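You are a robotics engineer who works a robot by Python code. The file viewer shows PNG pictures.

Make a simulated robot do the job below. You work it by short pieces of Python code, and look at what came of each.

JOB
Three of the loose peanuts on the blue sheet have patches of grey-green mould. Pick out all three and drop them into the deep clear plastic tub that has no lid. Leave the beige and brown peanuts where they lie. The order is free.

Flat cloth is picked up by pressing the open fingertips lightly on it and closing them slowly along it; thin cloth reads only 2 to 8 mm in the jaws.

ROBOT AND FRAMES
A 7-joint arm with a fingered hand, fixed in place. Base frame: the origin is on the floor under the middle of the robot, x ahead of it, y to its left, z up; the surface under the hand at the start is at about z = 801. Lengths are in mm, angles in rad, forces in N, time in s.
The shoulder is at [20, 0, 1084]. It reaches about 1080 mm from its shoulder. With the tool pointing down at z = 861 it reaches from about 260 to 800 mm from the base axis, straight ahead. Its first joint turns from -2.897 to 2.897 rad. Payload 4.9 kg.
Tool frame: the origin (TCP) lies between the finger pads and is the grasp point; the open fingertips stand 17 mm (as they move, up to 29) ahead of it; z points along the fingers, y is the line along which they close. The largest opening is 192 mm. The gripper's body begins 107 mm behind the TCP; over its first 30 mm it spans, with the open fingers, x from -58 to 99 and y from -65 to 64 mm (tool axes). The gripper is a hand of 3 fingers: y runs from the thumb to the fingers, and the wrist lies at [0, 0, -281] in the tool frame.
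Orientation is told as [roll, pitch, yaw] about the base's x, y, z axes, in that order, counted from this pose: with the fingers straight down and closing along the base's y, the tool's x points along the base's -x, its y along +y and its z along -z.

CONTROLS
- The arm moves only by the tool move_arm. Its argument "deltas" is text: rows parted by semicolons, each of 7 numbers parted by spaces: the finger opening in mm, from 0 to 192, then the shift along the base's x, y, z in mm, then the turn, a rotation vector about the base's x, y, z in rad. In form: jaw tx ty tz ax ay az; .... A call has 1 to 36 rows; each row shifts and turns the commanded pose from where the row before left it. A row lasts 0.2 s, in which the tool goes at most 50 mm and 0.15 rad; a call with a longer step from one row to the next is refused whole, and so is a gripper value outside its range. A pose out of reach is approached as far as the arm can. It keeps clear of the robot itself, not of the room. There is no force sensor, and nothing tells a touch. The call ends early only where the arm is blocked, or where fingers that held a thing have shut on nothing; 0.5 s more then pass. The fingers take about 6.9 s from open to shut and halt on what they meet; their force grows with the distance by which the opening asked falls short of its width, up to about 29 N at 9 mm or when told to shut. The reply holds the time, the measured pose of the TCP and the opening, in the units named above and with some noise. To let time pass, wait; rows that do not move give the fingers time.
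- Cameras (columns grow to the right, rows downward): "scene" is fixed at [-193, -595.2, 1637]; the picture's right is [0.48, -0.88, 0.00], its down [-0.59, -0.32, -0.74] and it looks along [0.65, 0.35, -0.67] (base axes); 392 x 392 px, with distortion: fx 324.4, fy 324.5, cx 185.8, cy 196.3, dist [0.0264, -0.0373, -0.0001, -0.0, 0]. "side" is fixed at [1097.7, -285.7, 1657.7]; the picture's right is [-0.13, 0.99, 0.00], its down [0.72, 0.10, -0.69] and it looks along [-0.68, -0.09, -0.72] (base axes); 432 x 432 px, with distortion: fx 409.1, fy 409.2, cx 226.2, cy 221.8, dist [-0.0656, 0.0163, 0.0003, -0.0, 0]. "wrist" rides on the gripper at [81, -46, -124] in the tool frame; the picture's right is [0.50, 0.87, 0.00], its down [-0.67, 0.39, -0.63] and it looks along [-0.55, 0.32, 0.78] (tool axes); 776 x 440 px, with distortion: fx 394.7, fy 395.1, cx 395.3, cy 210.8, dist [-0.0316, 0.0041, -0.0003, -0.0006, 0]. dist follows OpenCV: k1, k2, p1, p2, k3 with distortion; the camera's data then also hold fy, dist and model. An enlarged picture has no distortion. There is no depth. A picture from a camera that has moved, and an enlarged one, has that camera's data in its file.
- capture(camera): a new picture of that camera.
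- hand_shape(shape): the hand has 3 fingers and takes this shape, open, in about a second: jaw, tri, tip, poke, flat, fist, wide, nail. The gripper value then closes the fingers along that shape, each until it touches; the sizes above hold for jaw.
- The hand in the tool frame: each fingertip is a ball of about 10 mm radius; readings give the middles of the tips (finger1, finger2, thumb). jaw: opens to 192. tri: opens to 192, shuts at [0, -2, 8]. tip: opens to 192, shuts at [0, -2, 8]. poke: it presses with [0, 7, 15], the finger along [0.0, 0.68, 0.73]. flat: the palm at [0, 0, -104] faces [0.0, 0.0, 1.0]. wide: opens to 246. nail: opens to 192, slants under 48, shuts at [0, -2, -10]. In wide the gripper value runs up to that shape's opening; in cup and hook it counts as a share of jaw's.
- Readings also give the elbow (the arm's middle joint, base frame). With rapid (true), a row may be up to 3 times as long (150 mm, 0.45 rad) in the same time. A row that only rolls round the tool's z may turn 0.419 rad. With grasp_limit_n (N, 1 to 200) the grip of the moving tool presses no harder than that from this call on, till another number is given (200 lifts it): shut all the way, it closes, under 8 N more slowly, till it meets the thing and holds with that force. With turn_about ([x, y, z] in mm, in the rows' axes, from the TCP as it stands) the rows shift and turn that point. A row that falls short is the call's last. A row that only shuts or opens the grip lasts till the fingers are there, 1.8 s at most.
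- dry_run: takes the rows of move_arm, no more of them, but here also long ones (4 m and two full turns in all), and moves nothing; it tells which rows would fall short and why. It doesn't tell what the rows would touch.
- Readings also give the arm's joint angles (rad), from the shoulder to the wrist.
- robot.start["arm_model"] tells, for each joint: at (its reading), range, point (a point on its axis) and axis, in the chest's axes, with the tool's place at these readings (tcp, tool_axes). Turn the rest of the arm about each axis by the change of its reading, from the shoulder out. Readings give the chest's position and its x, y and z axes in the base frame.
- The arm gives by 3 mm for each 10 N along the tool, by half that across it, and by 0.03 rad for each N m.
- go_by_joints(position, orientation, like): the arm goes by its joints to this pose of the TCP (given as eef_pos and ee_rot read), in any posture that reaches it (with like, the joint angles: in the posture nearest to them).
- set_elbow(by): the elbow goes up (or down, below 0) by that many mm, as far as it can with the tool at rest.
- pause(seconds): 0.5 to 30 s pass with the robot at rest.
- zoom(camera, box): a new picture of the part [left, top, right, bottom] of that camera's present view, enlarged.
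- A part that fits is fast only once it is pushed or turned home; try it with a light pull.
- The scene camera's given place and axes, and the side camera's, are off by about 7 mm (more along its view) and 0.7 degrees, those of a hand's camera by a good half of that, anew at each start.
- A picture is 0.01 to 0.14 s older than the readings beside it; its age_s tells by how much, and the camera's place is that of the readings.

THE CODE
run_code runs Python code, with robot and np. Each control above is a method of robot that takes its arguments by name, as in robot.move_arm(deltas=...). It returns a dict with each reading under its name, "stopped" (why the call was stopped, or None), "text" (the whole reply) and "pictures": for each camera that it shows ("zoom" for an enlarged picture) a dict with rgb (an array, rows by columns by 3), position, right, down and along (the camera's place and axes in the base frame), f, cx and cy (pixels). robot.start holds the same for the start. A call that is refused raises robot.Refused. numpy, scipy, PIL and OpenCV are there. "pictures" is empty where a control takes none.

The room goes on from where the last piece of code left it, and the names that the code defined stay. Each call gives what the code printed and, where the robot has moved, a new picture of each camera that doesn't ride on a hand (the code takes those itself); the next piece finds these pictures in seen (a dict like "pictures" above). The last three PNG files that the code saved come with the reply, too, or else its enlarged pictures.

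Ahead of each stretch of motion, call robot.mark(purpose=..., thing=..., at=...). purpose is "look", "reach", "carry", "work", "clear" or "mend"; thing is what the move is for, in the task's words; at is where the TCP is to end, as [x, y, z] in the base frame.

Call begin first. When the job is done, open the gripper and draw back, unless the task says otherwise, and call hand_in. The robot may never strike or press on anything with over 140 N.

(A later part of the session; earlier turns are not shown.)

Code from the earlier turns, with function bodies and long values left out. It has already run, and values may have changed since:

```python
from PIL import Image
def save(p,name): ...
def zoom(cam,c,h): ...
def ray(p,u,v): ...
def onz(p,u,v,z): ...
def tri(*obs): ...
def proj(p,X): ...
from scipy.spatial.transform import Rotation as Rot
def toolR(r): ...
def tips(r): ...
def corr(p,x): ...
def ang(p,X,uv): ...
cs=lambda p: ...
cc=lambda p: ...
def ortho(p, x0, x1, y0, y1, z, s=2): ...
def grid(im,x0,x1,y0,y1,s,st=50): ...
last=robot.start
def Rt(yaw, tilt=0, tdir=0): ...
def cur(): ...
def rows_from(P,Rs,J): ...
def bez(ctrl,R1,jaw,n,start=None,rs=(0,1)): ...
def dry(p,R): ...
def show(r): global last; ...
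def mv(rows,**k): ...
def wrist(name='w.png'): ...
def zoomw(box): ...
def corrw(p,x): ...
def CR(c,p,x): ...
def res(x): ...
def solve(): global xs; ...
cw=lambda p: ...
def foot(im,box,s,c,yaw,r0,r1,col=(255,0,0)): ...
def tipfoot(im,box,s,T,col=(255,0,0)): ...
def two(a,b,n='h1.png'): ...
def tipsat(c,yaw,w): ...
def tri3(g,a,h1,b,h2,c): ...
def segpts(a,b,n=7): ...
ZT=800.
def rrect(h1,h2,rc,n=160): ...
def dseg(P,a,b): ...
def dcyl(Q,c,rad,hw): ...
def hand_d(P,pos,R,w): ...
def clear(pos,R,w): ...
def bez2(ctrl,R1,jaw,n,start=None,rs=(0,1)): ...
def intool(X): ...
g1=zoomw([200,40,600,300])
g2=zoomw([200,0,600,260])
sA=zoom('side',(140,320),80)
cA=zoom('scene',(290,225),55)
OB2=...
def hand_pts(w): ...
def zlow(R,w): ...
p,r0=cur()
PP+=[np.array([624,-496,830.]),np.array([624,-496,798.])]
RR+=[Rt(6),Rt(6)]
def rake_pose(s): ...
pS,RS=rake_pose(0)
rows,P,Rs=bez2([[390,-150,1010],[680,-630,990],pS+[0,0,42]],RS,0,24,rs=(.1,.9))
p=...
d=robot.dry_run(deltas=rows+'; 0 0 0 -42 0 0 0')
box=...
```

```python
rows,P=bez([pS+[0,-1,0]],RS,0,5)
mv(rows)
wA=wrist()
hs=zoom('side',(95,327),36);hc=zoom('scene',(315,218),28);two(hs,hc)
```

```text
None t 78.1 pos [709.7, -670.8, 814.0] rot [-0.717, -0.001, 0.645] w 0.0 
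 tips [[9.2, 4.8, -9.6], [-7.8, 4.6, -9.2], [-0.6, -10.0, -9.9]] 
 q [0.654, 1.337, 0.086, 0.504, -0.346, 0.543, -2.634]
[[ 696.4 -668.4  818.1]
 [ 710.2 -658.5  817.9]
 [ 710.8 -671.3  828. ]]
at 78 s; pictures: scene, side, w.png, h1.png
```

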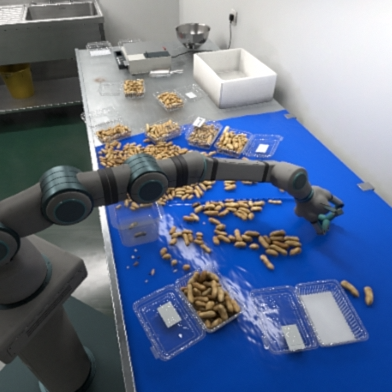

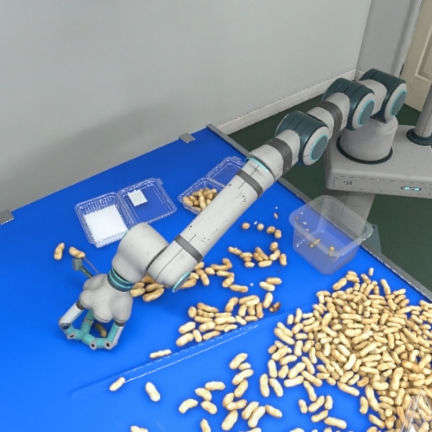

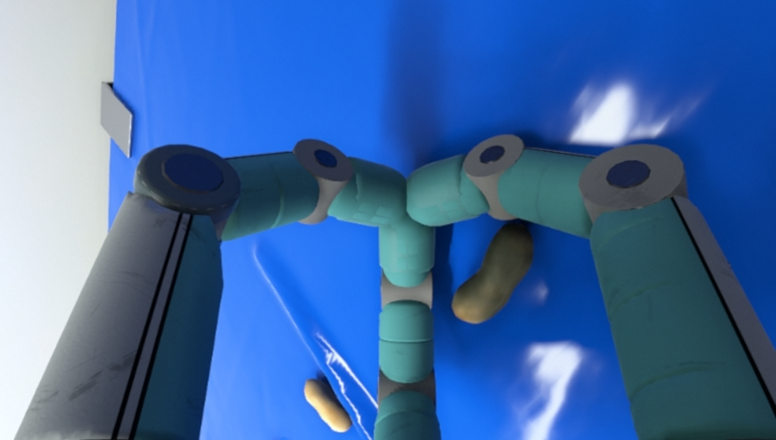

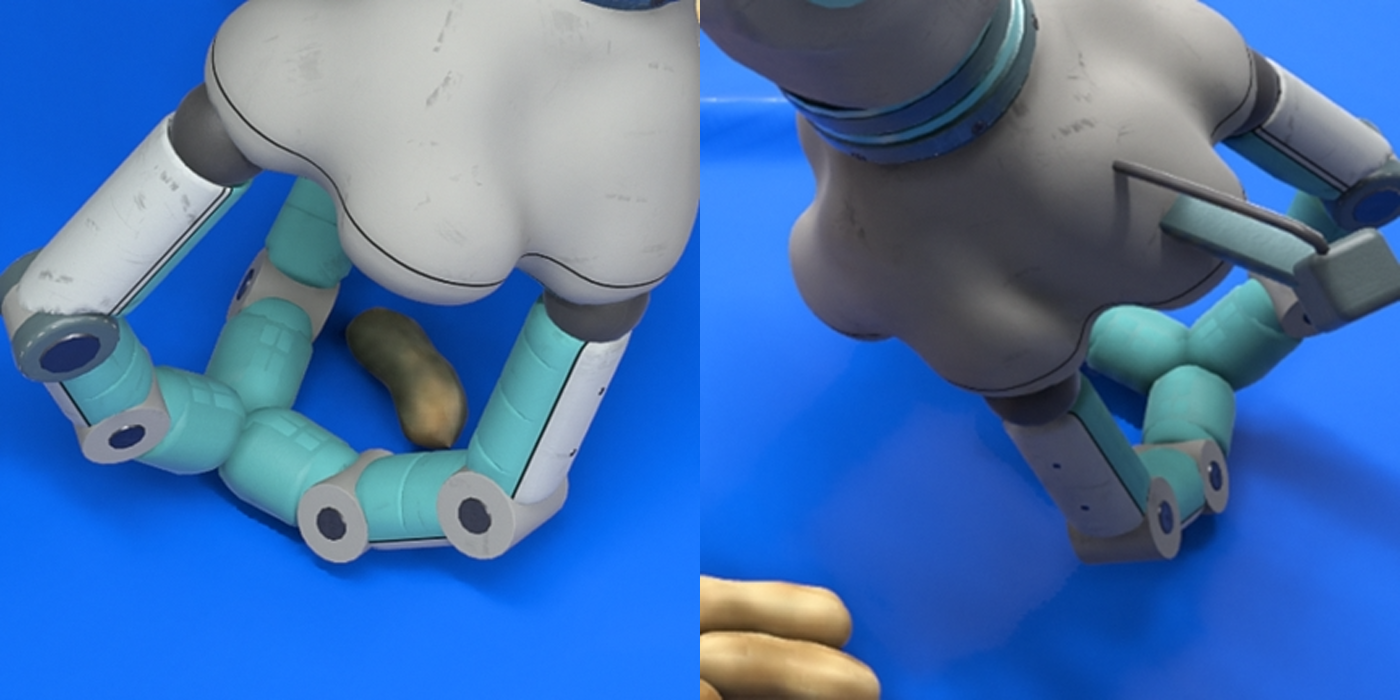

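```python
robot.mark(purpose='work',thing='mouldy peanut',at=[627,-531,804])
p,r0=cur();t=np.linspace(0,1,17)[1:];ss=t*t*(3-2*t)
PP=[p]+[rake_pose(s)[0] for s in ss];RR=[r0]+[rake_pose(s)[1] for s in ss]
mv(rows_from(PP,RR,[0]*16))
wA=wrist()
box=(540,710,-580,-410)
Image.fromarray(grid(ortho(cw(wA),*box,809,4),*box,4,st=20)).save('o.png')
hs=zoom('side',(155,315),45);hc=zoom('scene',(277,218),34);two(hs,hc)
```

```text
None t 81.6 pos [627.2, -530.2, 803.4] rot [-0.383, -0.008, 0.104] w 0.0 
 tips [[9.8, 4.4, -10.2], [-7.9, 3.9, -10.3], [-0.6, -10.0, -9.9]] 
 q [0.536, 0.946, 0.271, 0.871, -0.403, 0.855, -1.972]
[[ 616.6 -523.4  811.1]
 [ 634.2 -522.   811.6]
 [ 628.3 -535.7  816.3]]
at 82 s; pictures: scene, side, w.png, o.png, h1.png
```

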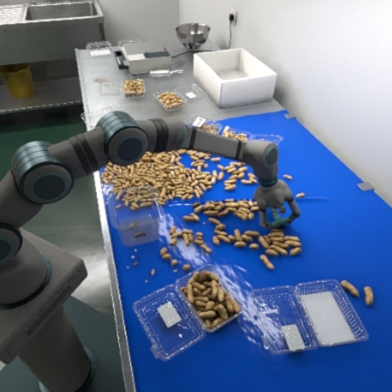

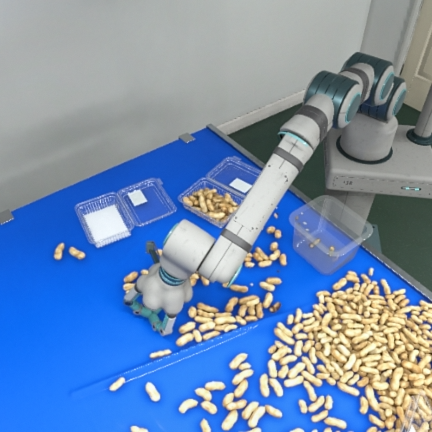

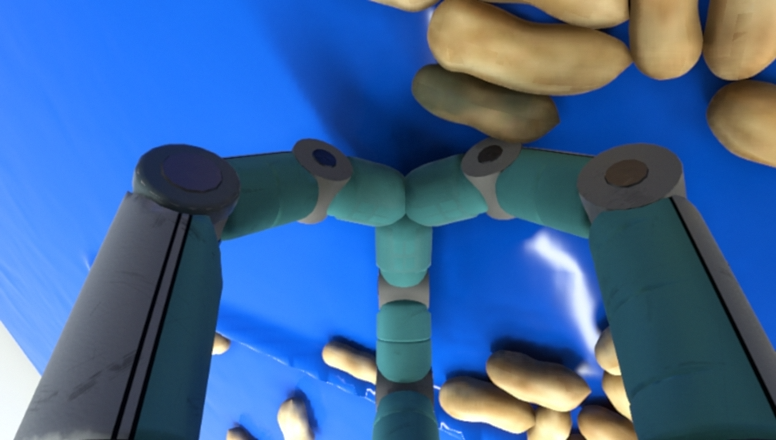

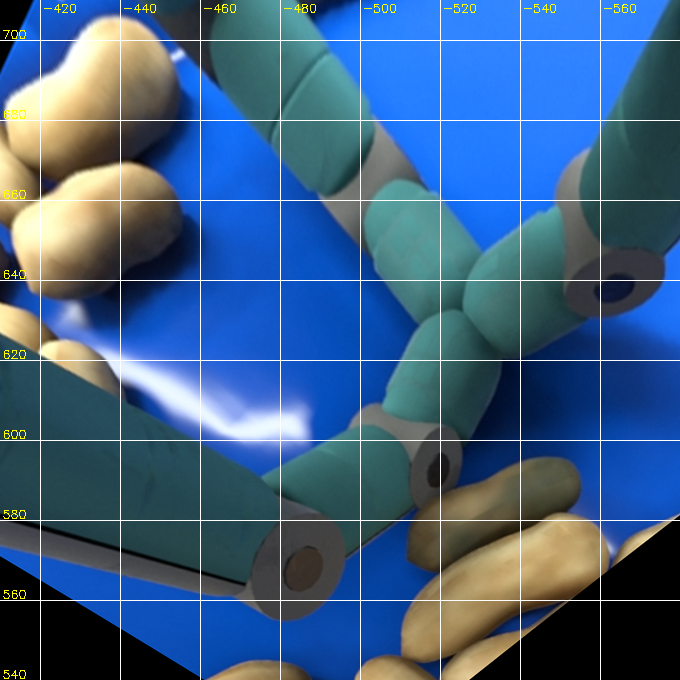

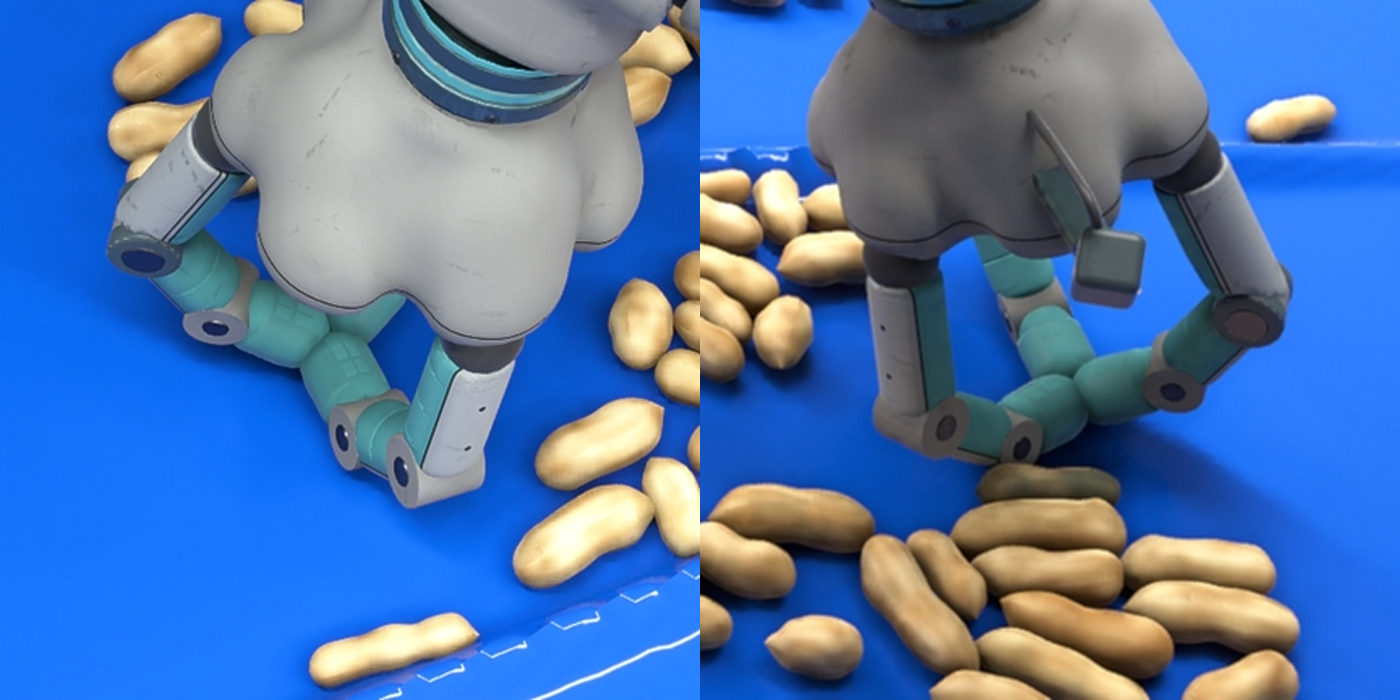

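```python
cA2=zoom('scene',(282,232),26)
box=(470,640,-640,-450)
Image.fromarray(np.hstack([grid(ortho(p,*box,812,3.6),*box,3.6,st=20) for p in [cc(cA),cc(cA2)]])).save('o.png')
zA=zoomw([380,0,700,190]);save(zA,'zb.png')
```

```text
at 82 s; pictures: o.png, zb.png
```

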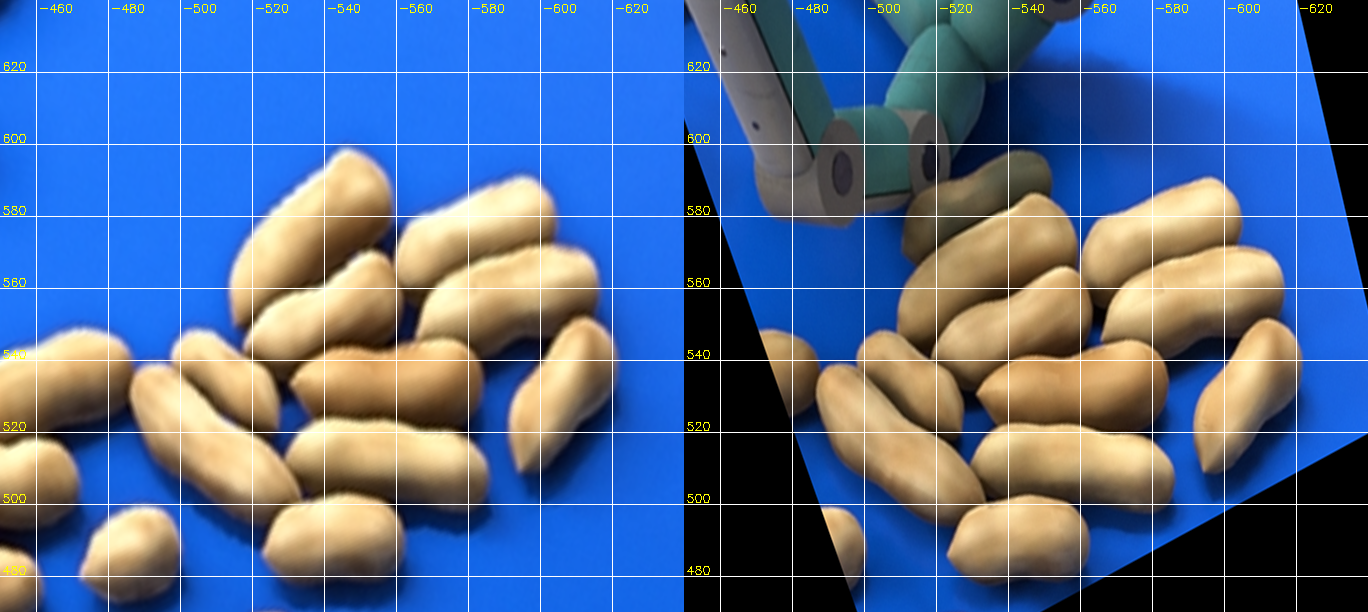

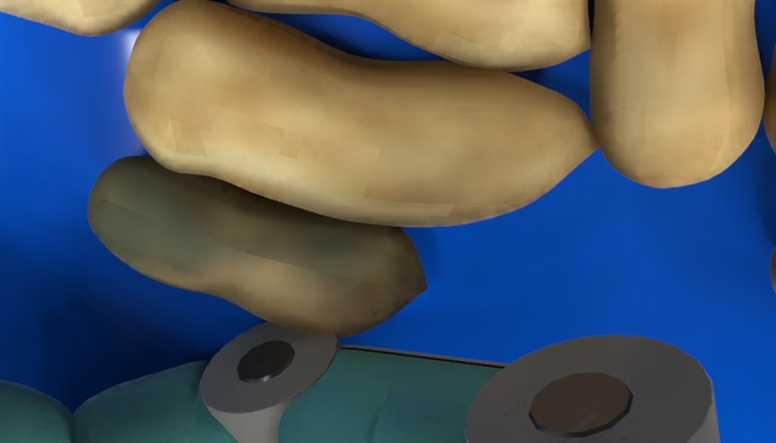

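```python
robot.mark(purpose='mend',thing='mouldy peanut',at=[597,-526,820])
rows,P,Rs=bez2([[637,-528,825],[625,-520,870],[603,-522,875]],Rt(-5),0,8,rs=(.25,1))
print(robot.dry_run(deltas=rows)['text'])
mv(rows,grasp_limit_n=10)
show(robot.hand_shape(shape='tip'))
rows,P=bez([[597,-525.6,858]],Rt(-5),70,20)
mv(rows)
wA=wrist()
box=(510,680,-620,-450)
hs=zoom('side',(155,300),40);hc=zoom('scene',(280,228),30);two(hs,hc)
Image.fromarray(np.hstack([tipfoot(grid(ortho(p,*box,z,4),*box,4,st=20),box,4,tips(last)) for p,z in [(cw(wA),809),(cs(hs),811)]])).save('o.png')
```

```text
every row is in reach
fingertips at the last pose, as now bent (base frame): [[595.0, -518.0, 885.0], [612.0, -520.0, 885.0], [603.0, -533.0, 885.0]]
None t 83.6 pos [602.8, -522.7, 874.1] rot [0.002, 0.005, -0.076] w 0.0 
 tips [[8.8, 4.0, -11.0], [-7.9, 3.9, -10.3], [-0.6, -10.0, -9.9]] 
 q [0.642, 1.312, -0.075, 0.417, -0.002, 1.491, -2.135]
[[ 594.4 -518.1  885.2]
 [ 611.  -519.4  884.4]
 [ 602.7 -532.7  884. ]]
None t 84.5 pos [602.7, -522.7, 874.1] rot [0.002, 0.005, -0.076] w 182.6 
 tips [[85.6, 48.8, 9.8], [-89.0, 51.0, 8.8], [1.4, -102.7, 9.2]] 
 q [0.642, 1.314, -0.077, 0.415, -0.002, 1.492, -2.135]
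[[ 521.  -467.5  864.8]
 [ 695.3 -478.6  865. ]
 [ 593.5 -625.   864.7]]
None t 90.9 pos [598.0, -525.6, 858.7] rot [0.002, 0.005, -0.096] w 69.5 
 tips [[38.7, 22.4, 8.5], [-38.6, 22.5, 7.8], [-0.3, -45.5, 8.2]] 
 q [0.651, 1.272, -0.033, 0.469, -0.002, 1.436, -2.124]
[[ 561.6 -499.6  850.4]
 [ 638.5 -506.9  850.8]
 [ 593.9 -570.9  850.4]]
at 91 s; pictures: scene, side, w.png, h1.png, o.png
```

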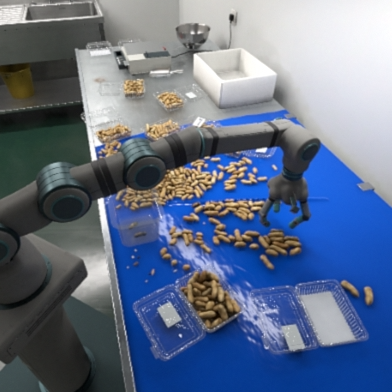

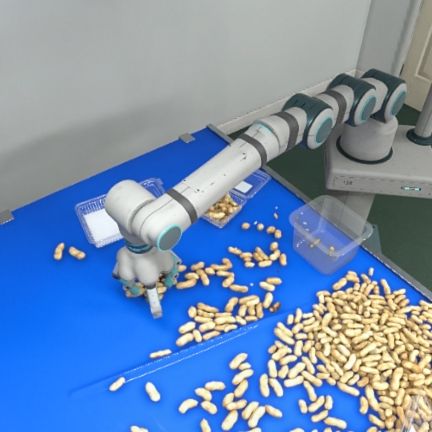

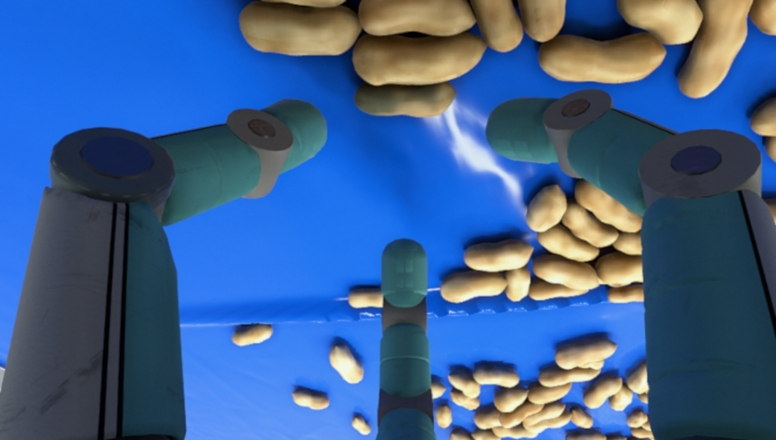

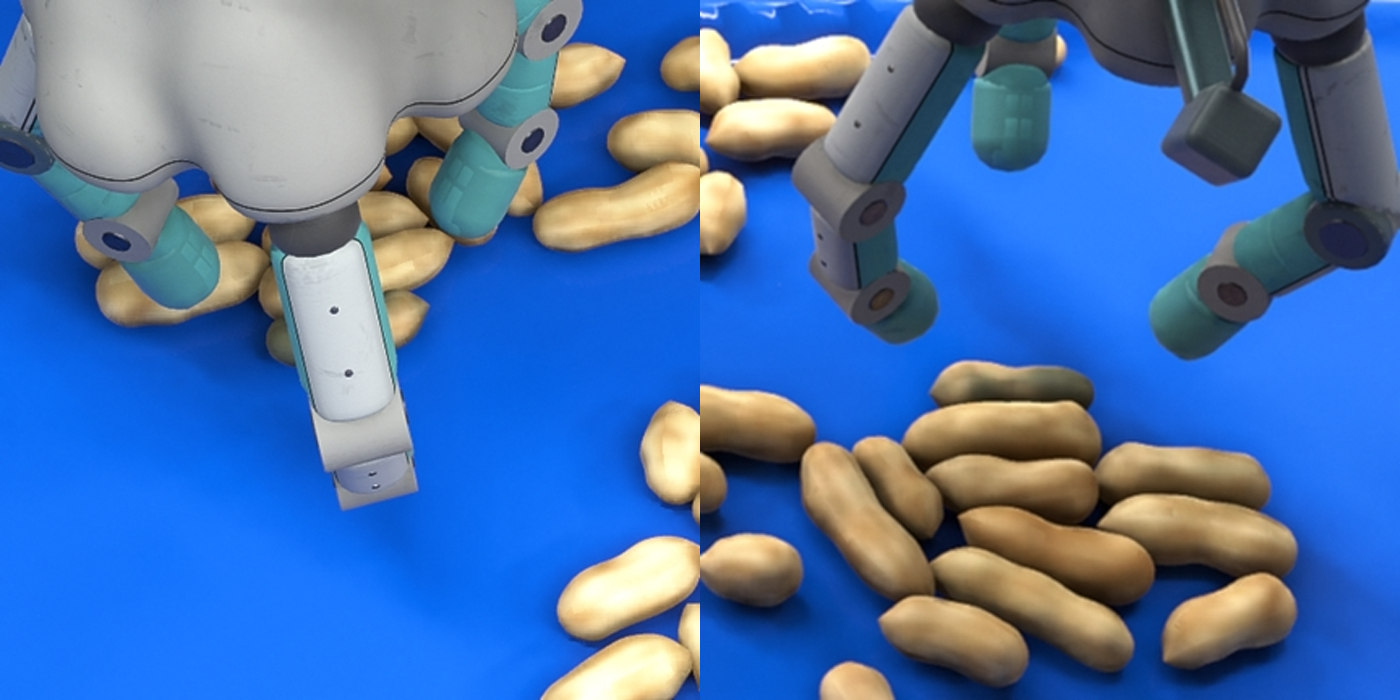

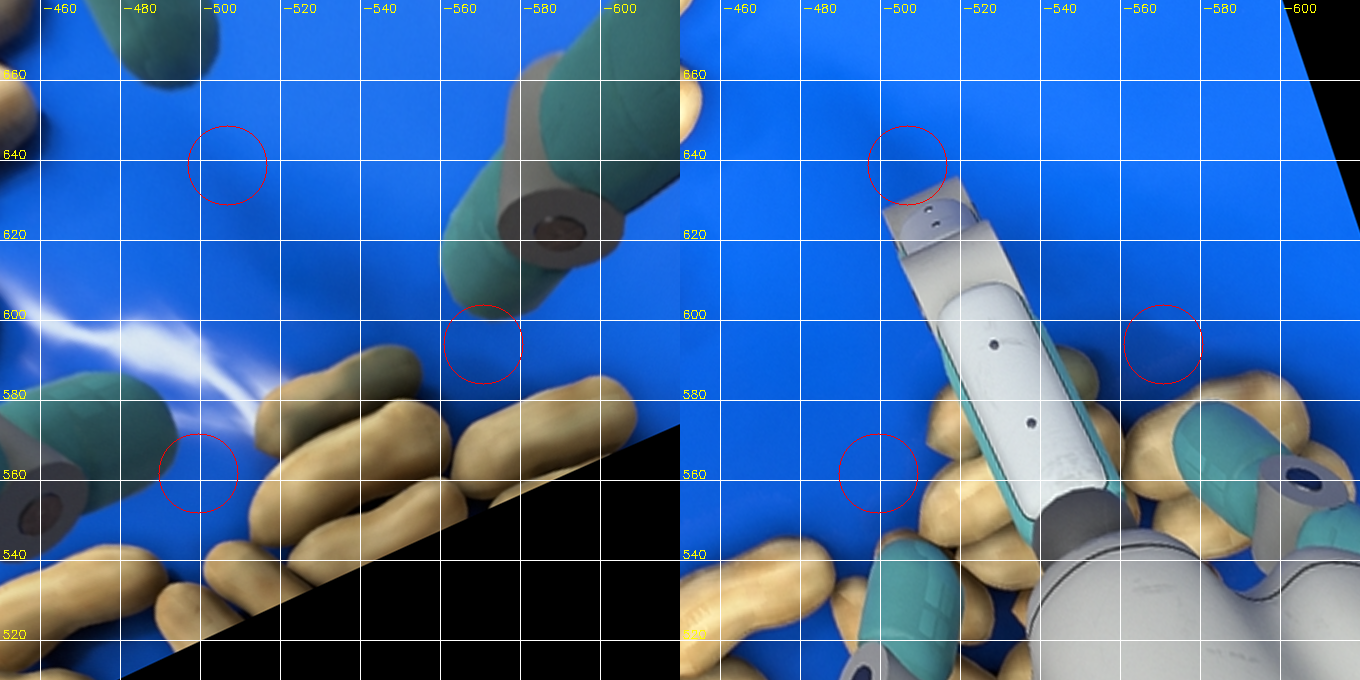

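```python
robot.mark(purpose='mend',thing='mouldy peanut',at=[595,-527,820])
rows,P=bez([[595,-527,840],[595,-527,819.5]],Rt(-5),70,6)
mv(rows)
wA=wrist()
hs=zoom('side',(155,300),36);hc=zoom('scene',(280,232),24);two(hs,hc)
Image.fromarray(np.hstack([tipfoot(grid(ortho(p,*box,z,4),*box,4,st=20),box,4,tips(last)) for p,z in [(cw(wA),809),(cs(hs),811)]])).save('o.png')
```

```text
None t 92.4 pos [596.7, -527.2, 820.3] rot [0.001, -0.005, -0.088] w 69.7 
 tips [[38.9, 23.5, 7.5], [-38.6, 22.5, 7.8], [-0.3, -45.5, 8.2]] 
 q [0.654, 1.255, 0.017, 0.52, 0.003, 1.346, -2.138]
[[ 560.1 -500.4  812.6]
 [ 637.2 -508.2  812.7]
 [ 593.  -572.5  812.1]]
at 92 s; pictures: scene, side, w.png, h1.png, o.png
```

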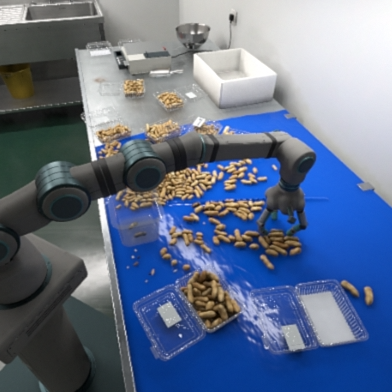

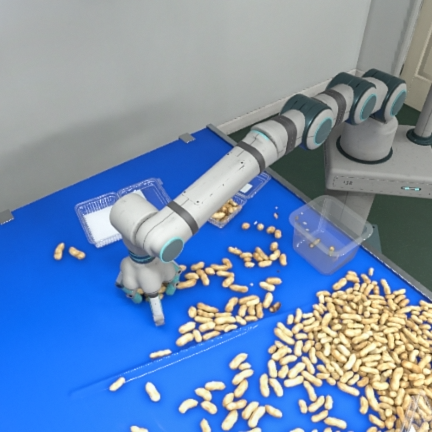

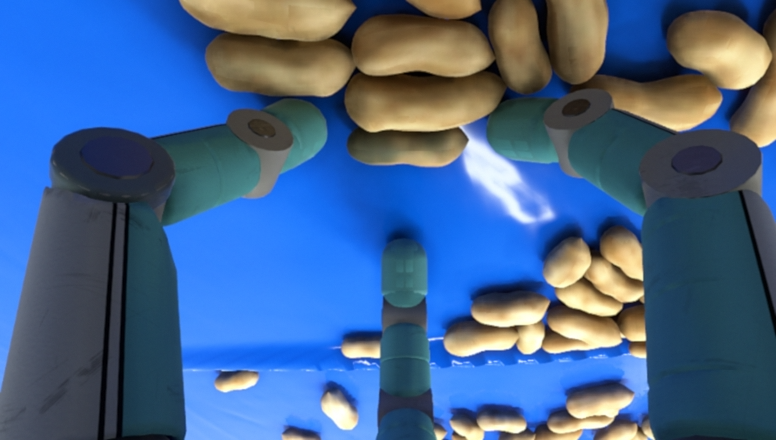

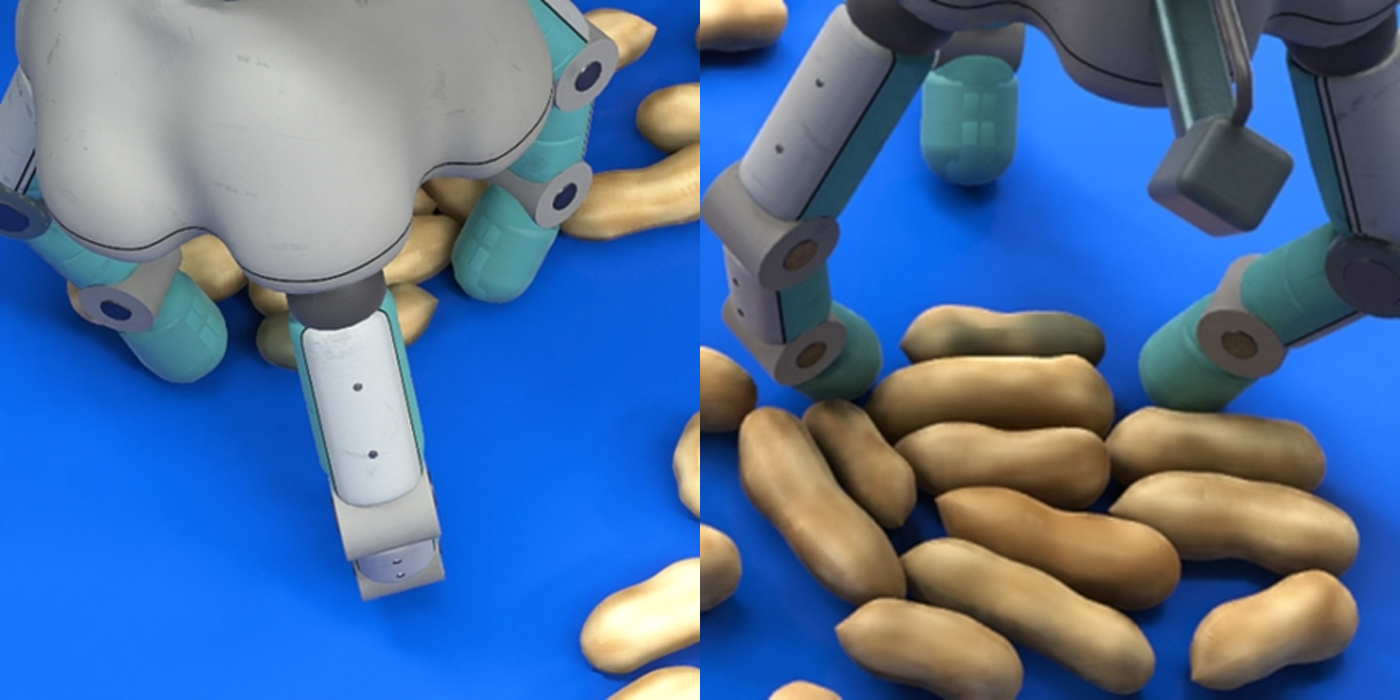

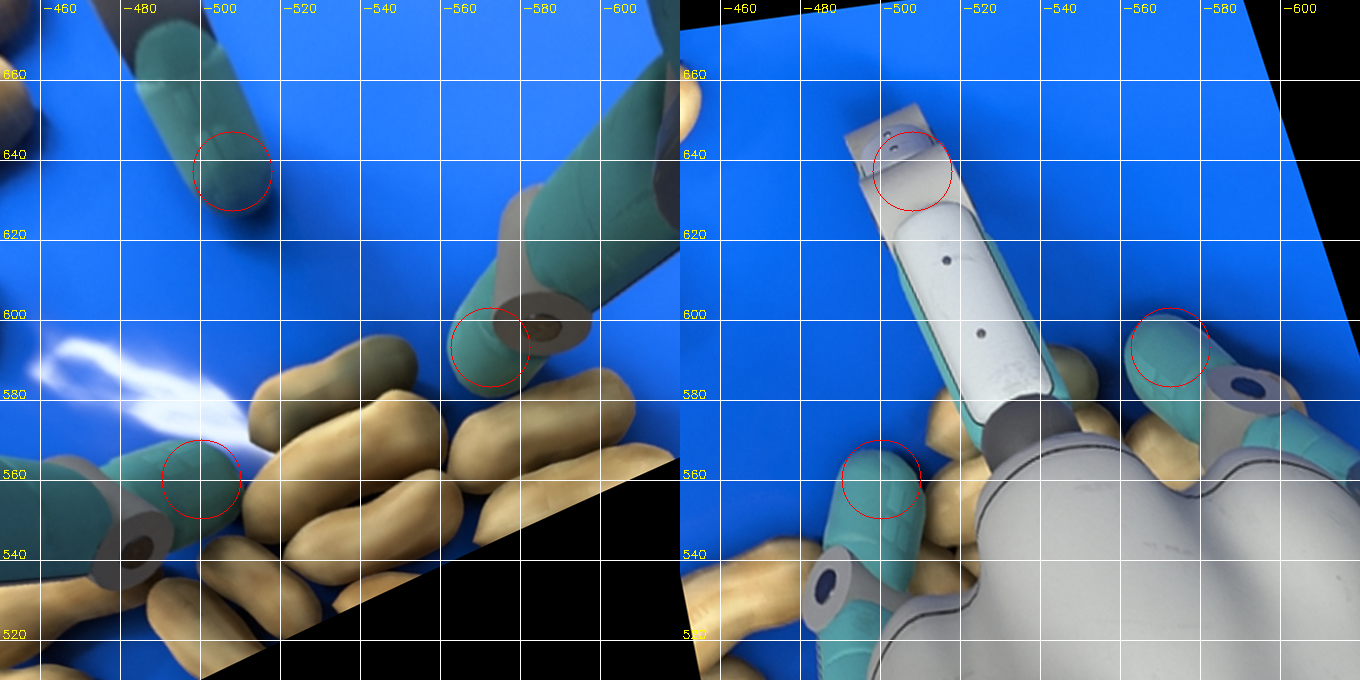

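```python
mv('46 0 0 0 0 0 0',grasp_limit_n=3)
g0=zoomw([270,50,550,240]);save(g0,'zb.png')
hs=zoom('side',(155,300),30);hc=zoom('scene',(280,232),20);two(hs,hc)
```

```text
None t 93.7 pos [594.3, -527.1, 820.1] rot [0.001, -0.005, -0.088] w 54.1 
 tips [[29.4, 17.7, 6.4], [-27.6, 16.0, 5.8], [-0.1, -34.7, 7.0]] 
 q [0.654, 1.253, 0.019, 0.522, 0.003, 1.342, -2.138]
[[ 566.6 -506.9  813.6]
 [ 623.2 -513.6  814.5]
 [ 591.4 -561.7  813.1]]
at 94 s; pictures: scene, side, zb.png, h1.png
```

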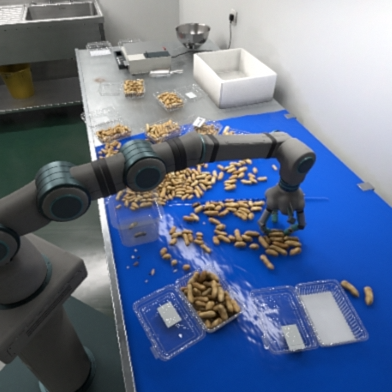

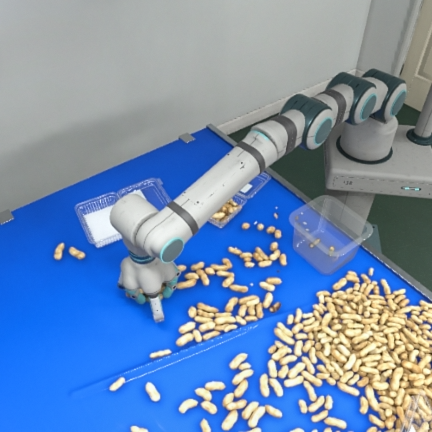

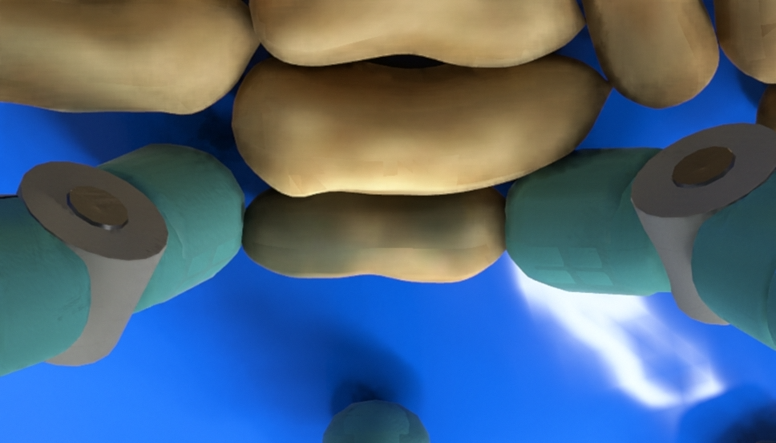

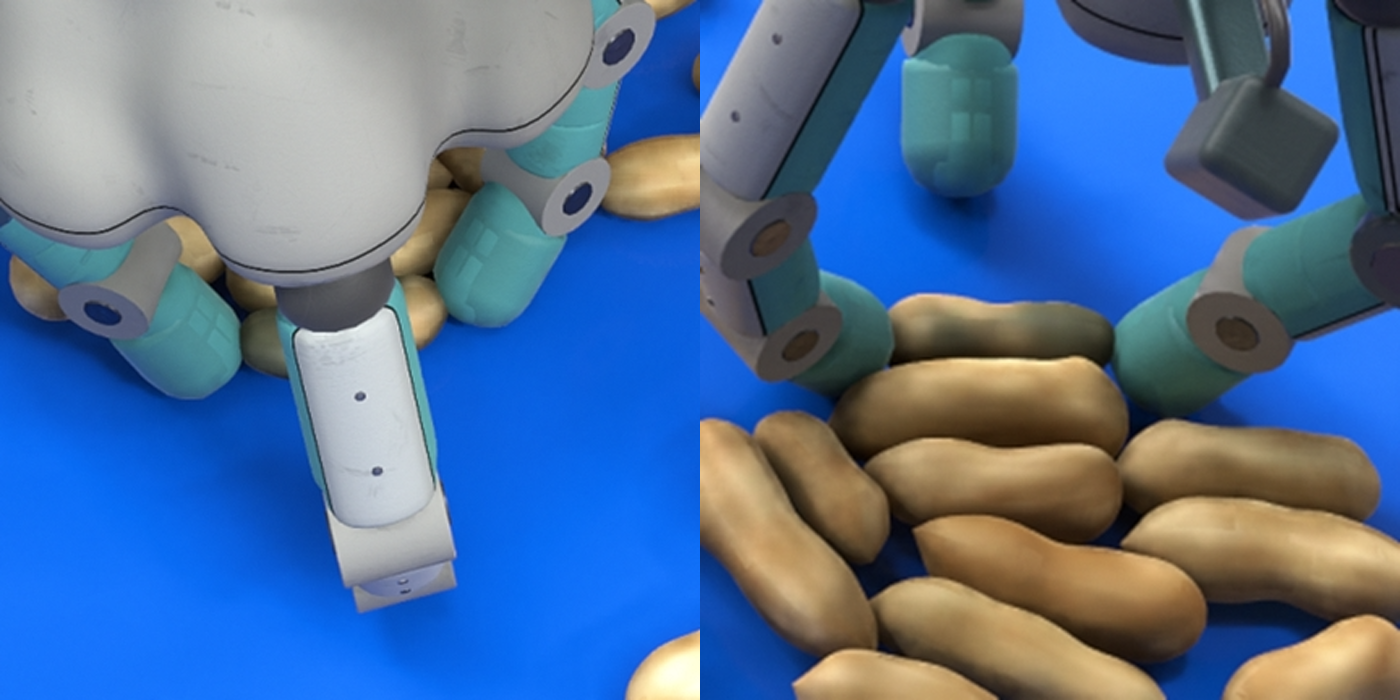

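```python
robot.mark(purpose='mend',thing='mouldy peanut',at=[624,-504,821])
p,r0=cur();t=np.linspace(0,1,15)[1:];ss=t*t*(3-2*t)
a0=p[:2]-15.7*np.array([np.cos(np.radians(25)),np.sin(np.radians(25))])
PP=[p];RR=[r0]
for s in ss:
    c=(1-s)**2*a0+2*s*(1-s)*np.array([607,-519.])+s*s*np.array([611,-496.])
    d=25-55*np.clip((s-.12)/.88,0,1)
    PP.append(np.r_[c+15.7*np.array([np.cos(np.radians(d)),np.sin(np.radians(d))]),p[2]+.8*s]);RR.append(Rt(d-30,2.5*min(1,2*s),-35))
rows=rows_from(PP,RR,[46]*14);d=robot.dry_run(deltas=rows);print(d['text'])
if d['text'].startswith('every'): mv(rows)
wA=wrist()
hs=zoom('side',(160,312),36);hc=zoom('scene',(272,222),28);two(hs,hc)
box=(520,700,-590,-410)
Image.fromarray(np.hstack([tipfoot(grid(ortho(p,*box,z,3.8),*box,3.8,st=20),box,3.8,tips(last)) for p,z in [(cw(wA),809),(cc(hc),811)]])).save('o.png')
```

```text
every row is in reach
fingertips at the last pose, as now bent (base frame): [[626.0, -470.0, 814.0], [653.0, -520.0, 816.0], [595.0, -522.0, 813.0]]
None t 96.8 pos [626.1, -503.0, 821.8] rot [0.016, -0.044, -1.051] w 51.3 
 tips [[29.5, 17.0, 6.2], [-26.9, 15.6, 5.4], [-0.1, -34.7, 7.0]] 
 q [0.606, 1.211, 0.045, 0.56, -0.003, 1.278, -1.126]
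[[ 626.4 -469.2  814.6]
 [ 653.2 -518.7  817.8]
 [ 596.3 -520.6  814.3]]
at 97 s; pictures: scene, side, w.png, h1.png, o.png
```

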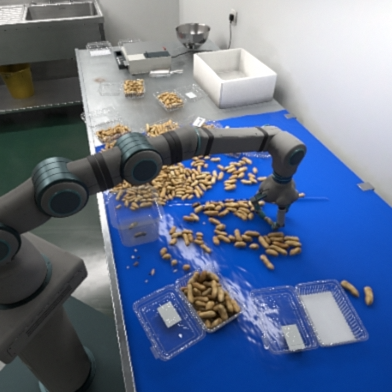

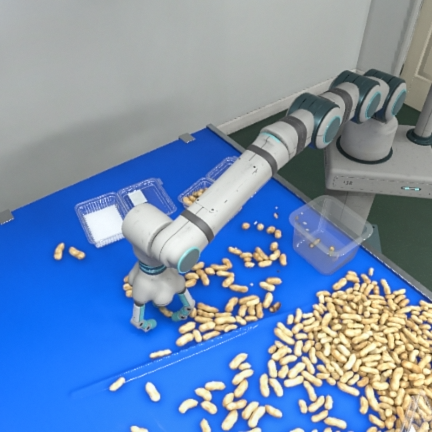

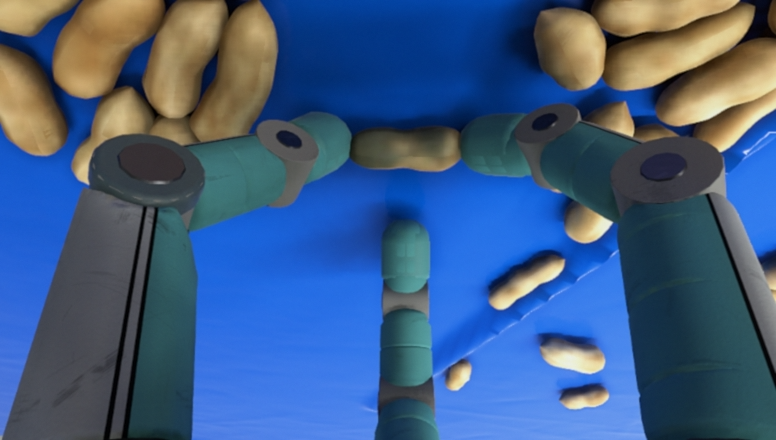

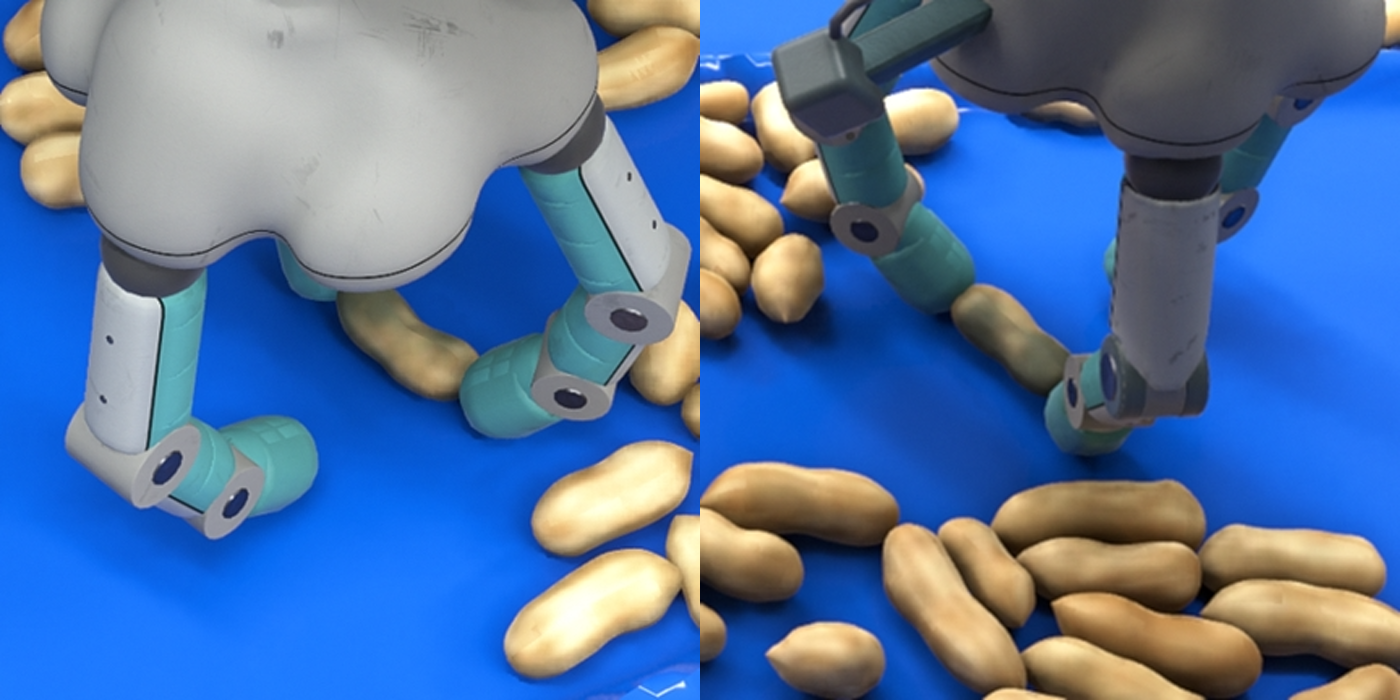

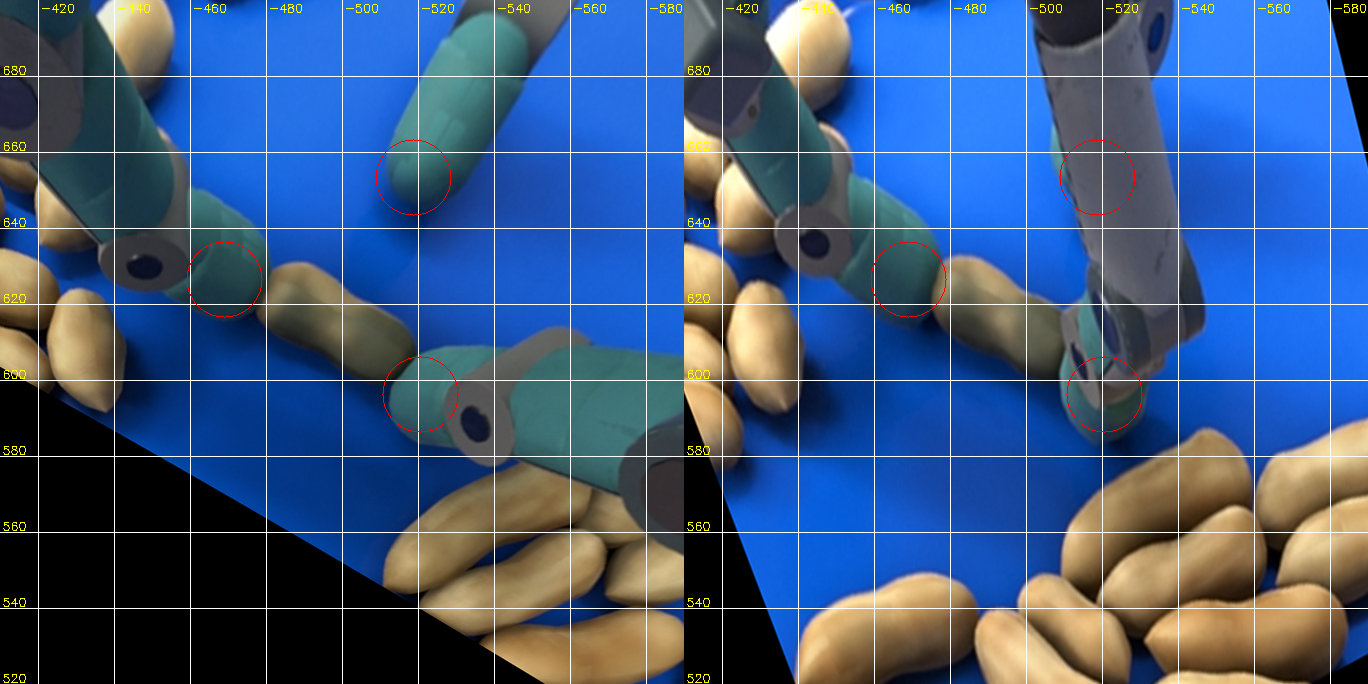

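```python
robot.mark(purpose='mend',thing='mouldy peanut',at=[618,-500,799])
rows,P=bez([[626,-503,850],[608,-494,874]],Rt(-75),62,6,rs=(.3,1))
mv('62 0 0 0 0 0 0; '+rows,grasp_limit_n=10)
show(robot.hand_shape(shape='nail'))
rows,P=bez([[611,-496,868],[614,-498,848]],Rt(-120),43,25)
mv(rows)
wA=wrist()
hs=zoom('side',(163,308),30);hc=zoom('scene',(272,222),24);two(hs,hc)
Image.fromarray(np.hstack([foot(grid(ortho(p,*box,z,3.8),*box,3.8,st=20),box,3.8,np.array([618,-500.]),-120,21,68) for p,z in [(cw(wA),809),(cc(hc),811)]])).save('o.png')
```

```text
None t 99.2 pos [606.5, -494.6, 873.0] rot [0.0, 0.001, -1.307] w 62.4 
 tips [[34.4, 20.6, 7.8], [-35.0, 19.8, 6.9], [0.1, -39.7, 6.8]] 
 q [0.613, 1.115, 0.042, 0.614, 0.002, 1.372, -0.876]
[[ 617.4 -456.   865.2]
 [ 634.7 -523.2  866.1]
 [ 568.1 -504.8  866.2]]
None t 100.1 pos [606.5, -494.7, 873.0] rot [-0.002, 0.003, -1.305] w 182.5 
 tips [[90.8, 51.7, 8.4], [-91.0, 52.6, 7.7], [0.4, -104.9, 7.3]] 
 q [0.613, 1.119, 0.04, 0.611, 0.002, 1.374, -0.878]
[[ 632.5 -393.5  864.8]
 [ 681.1 -568.7  864.9]
 [ 505.2 -521.9  865.9]]
None t 105.5 pos [616.2, -497.8, 846.9] rot [-0.002, 0.001, -2.093] w 41.9 
 tips [[27.4, 15.7, -10.3], [-27.0, 15.5, -11.4], [-0.3, -30.5, -9.9]] 
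 q [0.607, 1.206, 0.019, 0.541, 0.0, 1.375, -0.086]
[[ 643.5 -481.9  857.2]
 [ 616.2 -529.   858.2]
 [ 589.6 -482.9  856.9]]
at 105 s; pictures: scene, side, w.png, h1.png, o.png
```

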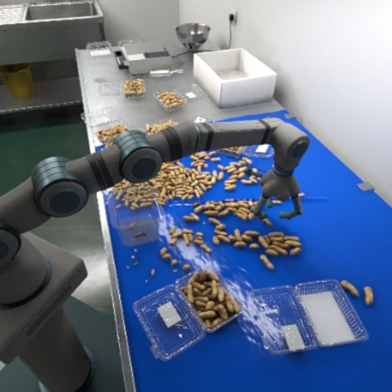

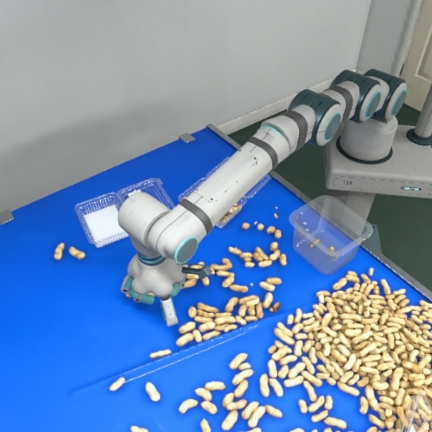

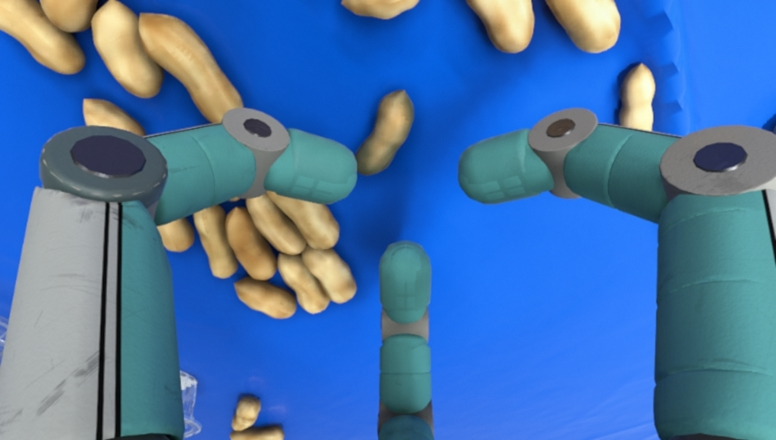

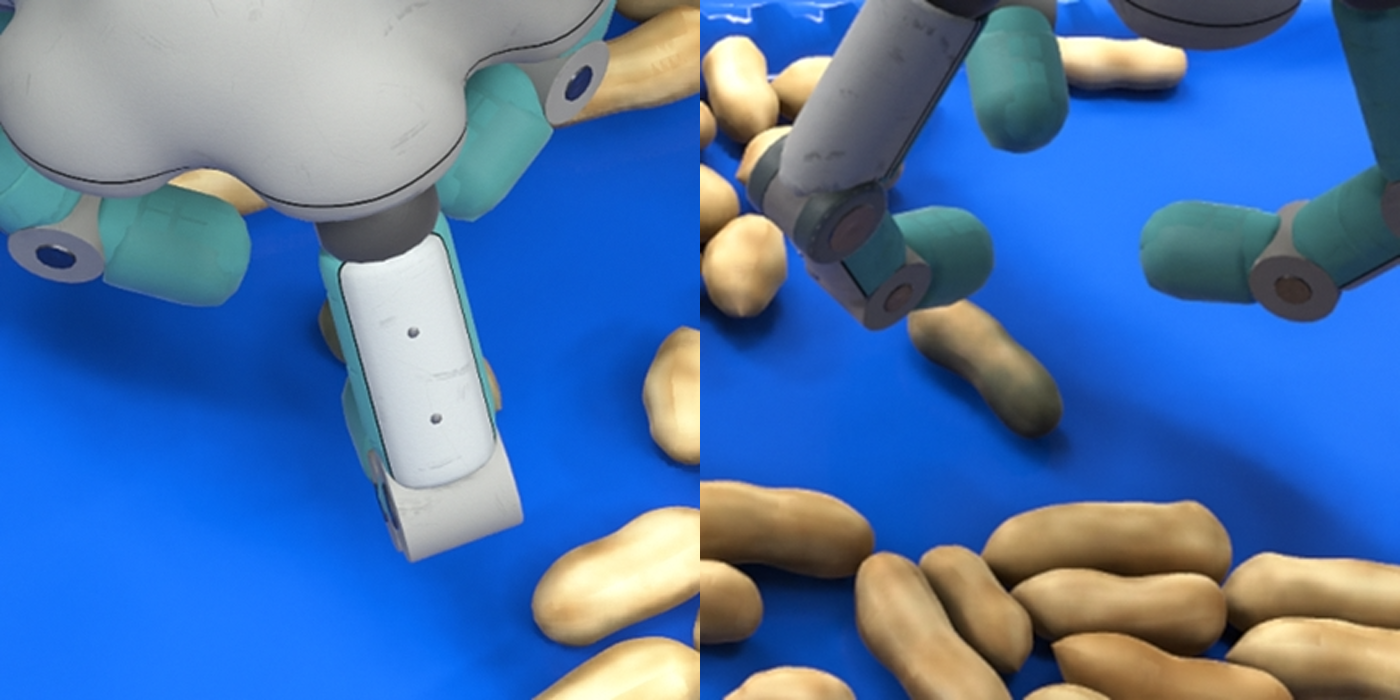

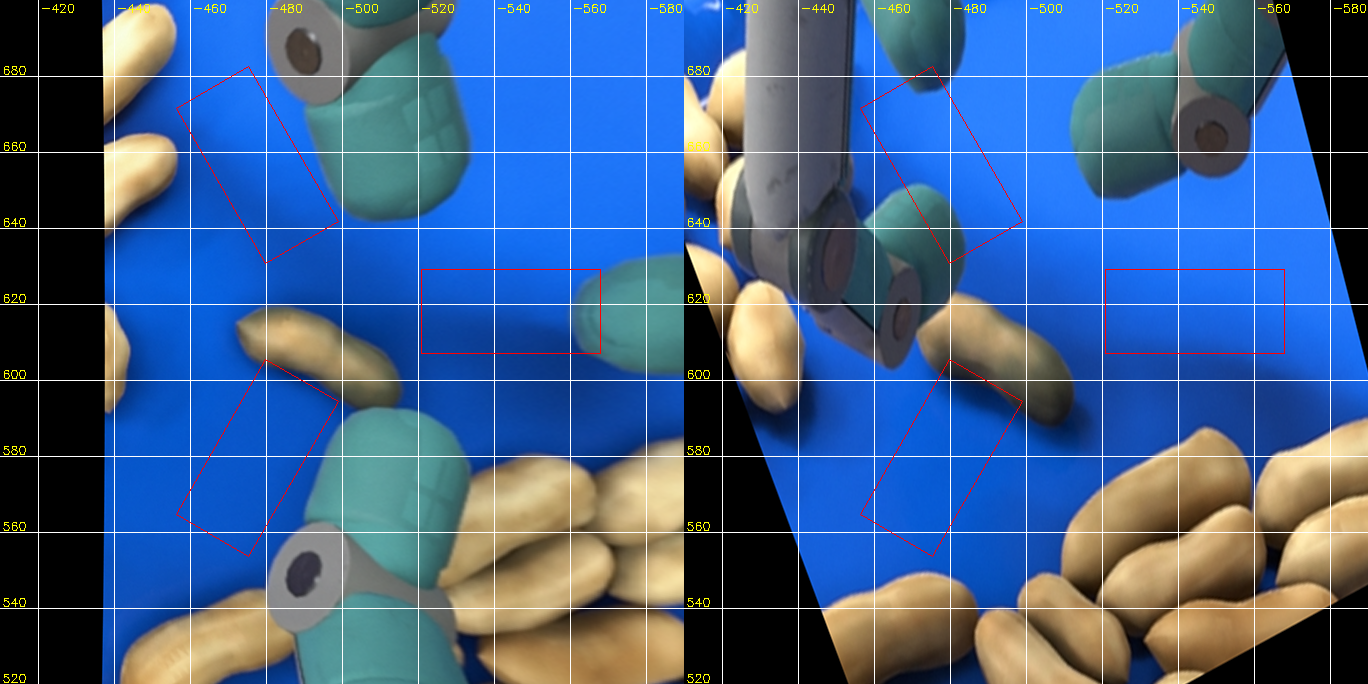

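```python
robot.mark(purpose='reach',thing='mouldy peanut',at=[611,-497,799])
rows,P=bez([[610.5,-497,828],[610.5,-497,796]],Rt(-120.5),43,7)
mv(rows)
g2=zoomw([280,110,540,290]);save(g2,'zb.png')
hs=zoom('side',(163,310),30);hc=zoom('scene',(270,224),24);two(hs,hc)
```

```text
None t 107.2 pos [610.9, -497.7, 800.1] rot [0.002, -0.002, -2.102] w 42.6 
 tips [[27.9, 16.4, -10.2], [-27.0, 15.5, -11.4], [0.2, -31.5, -11.1]] 
 q [0.613, 1.208, 0.068, 0.583, 0.0, 1.283, -0.082]
[[ 639.2 -481.9  810.3]
 [ 610.6 -528.8  811.6]
 [ 583.8 -481.5  811.1]]
at 107 s; pictures: scene, side, zb.png, h1.png
```

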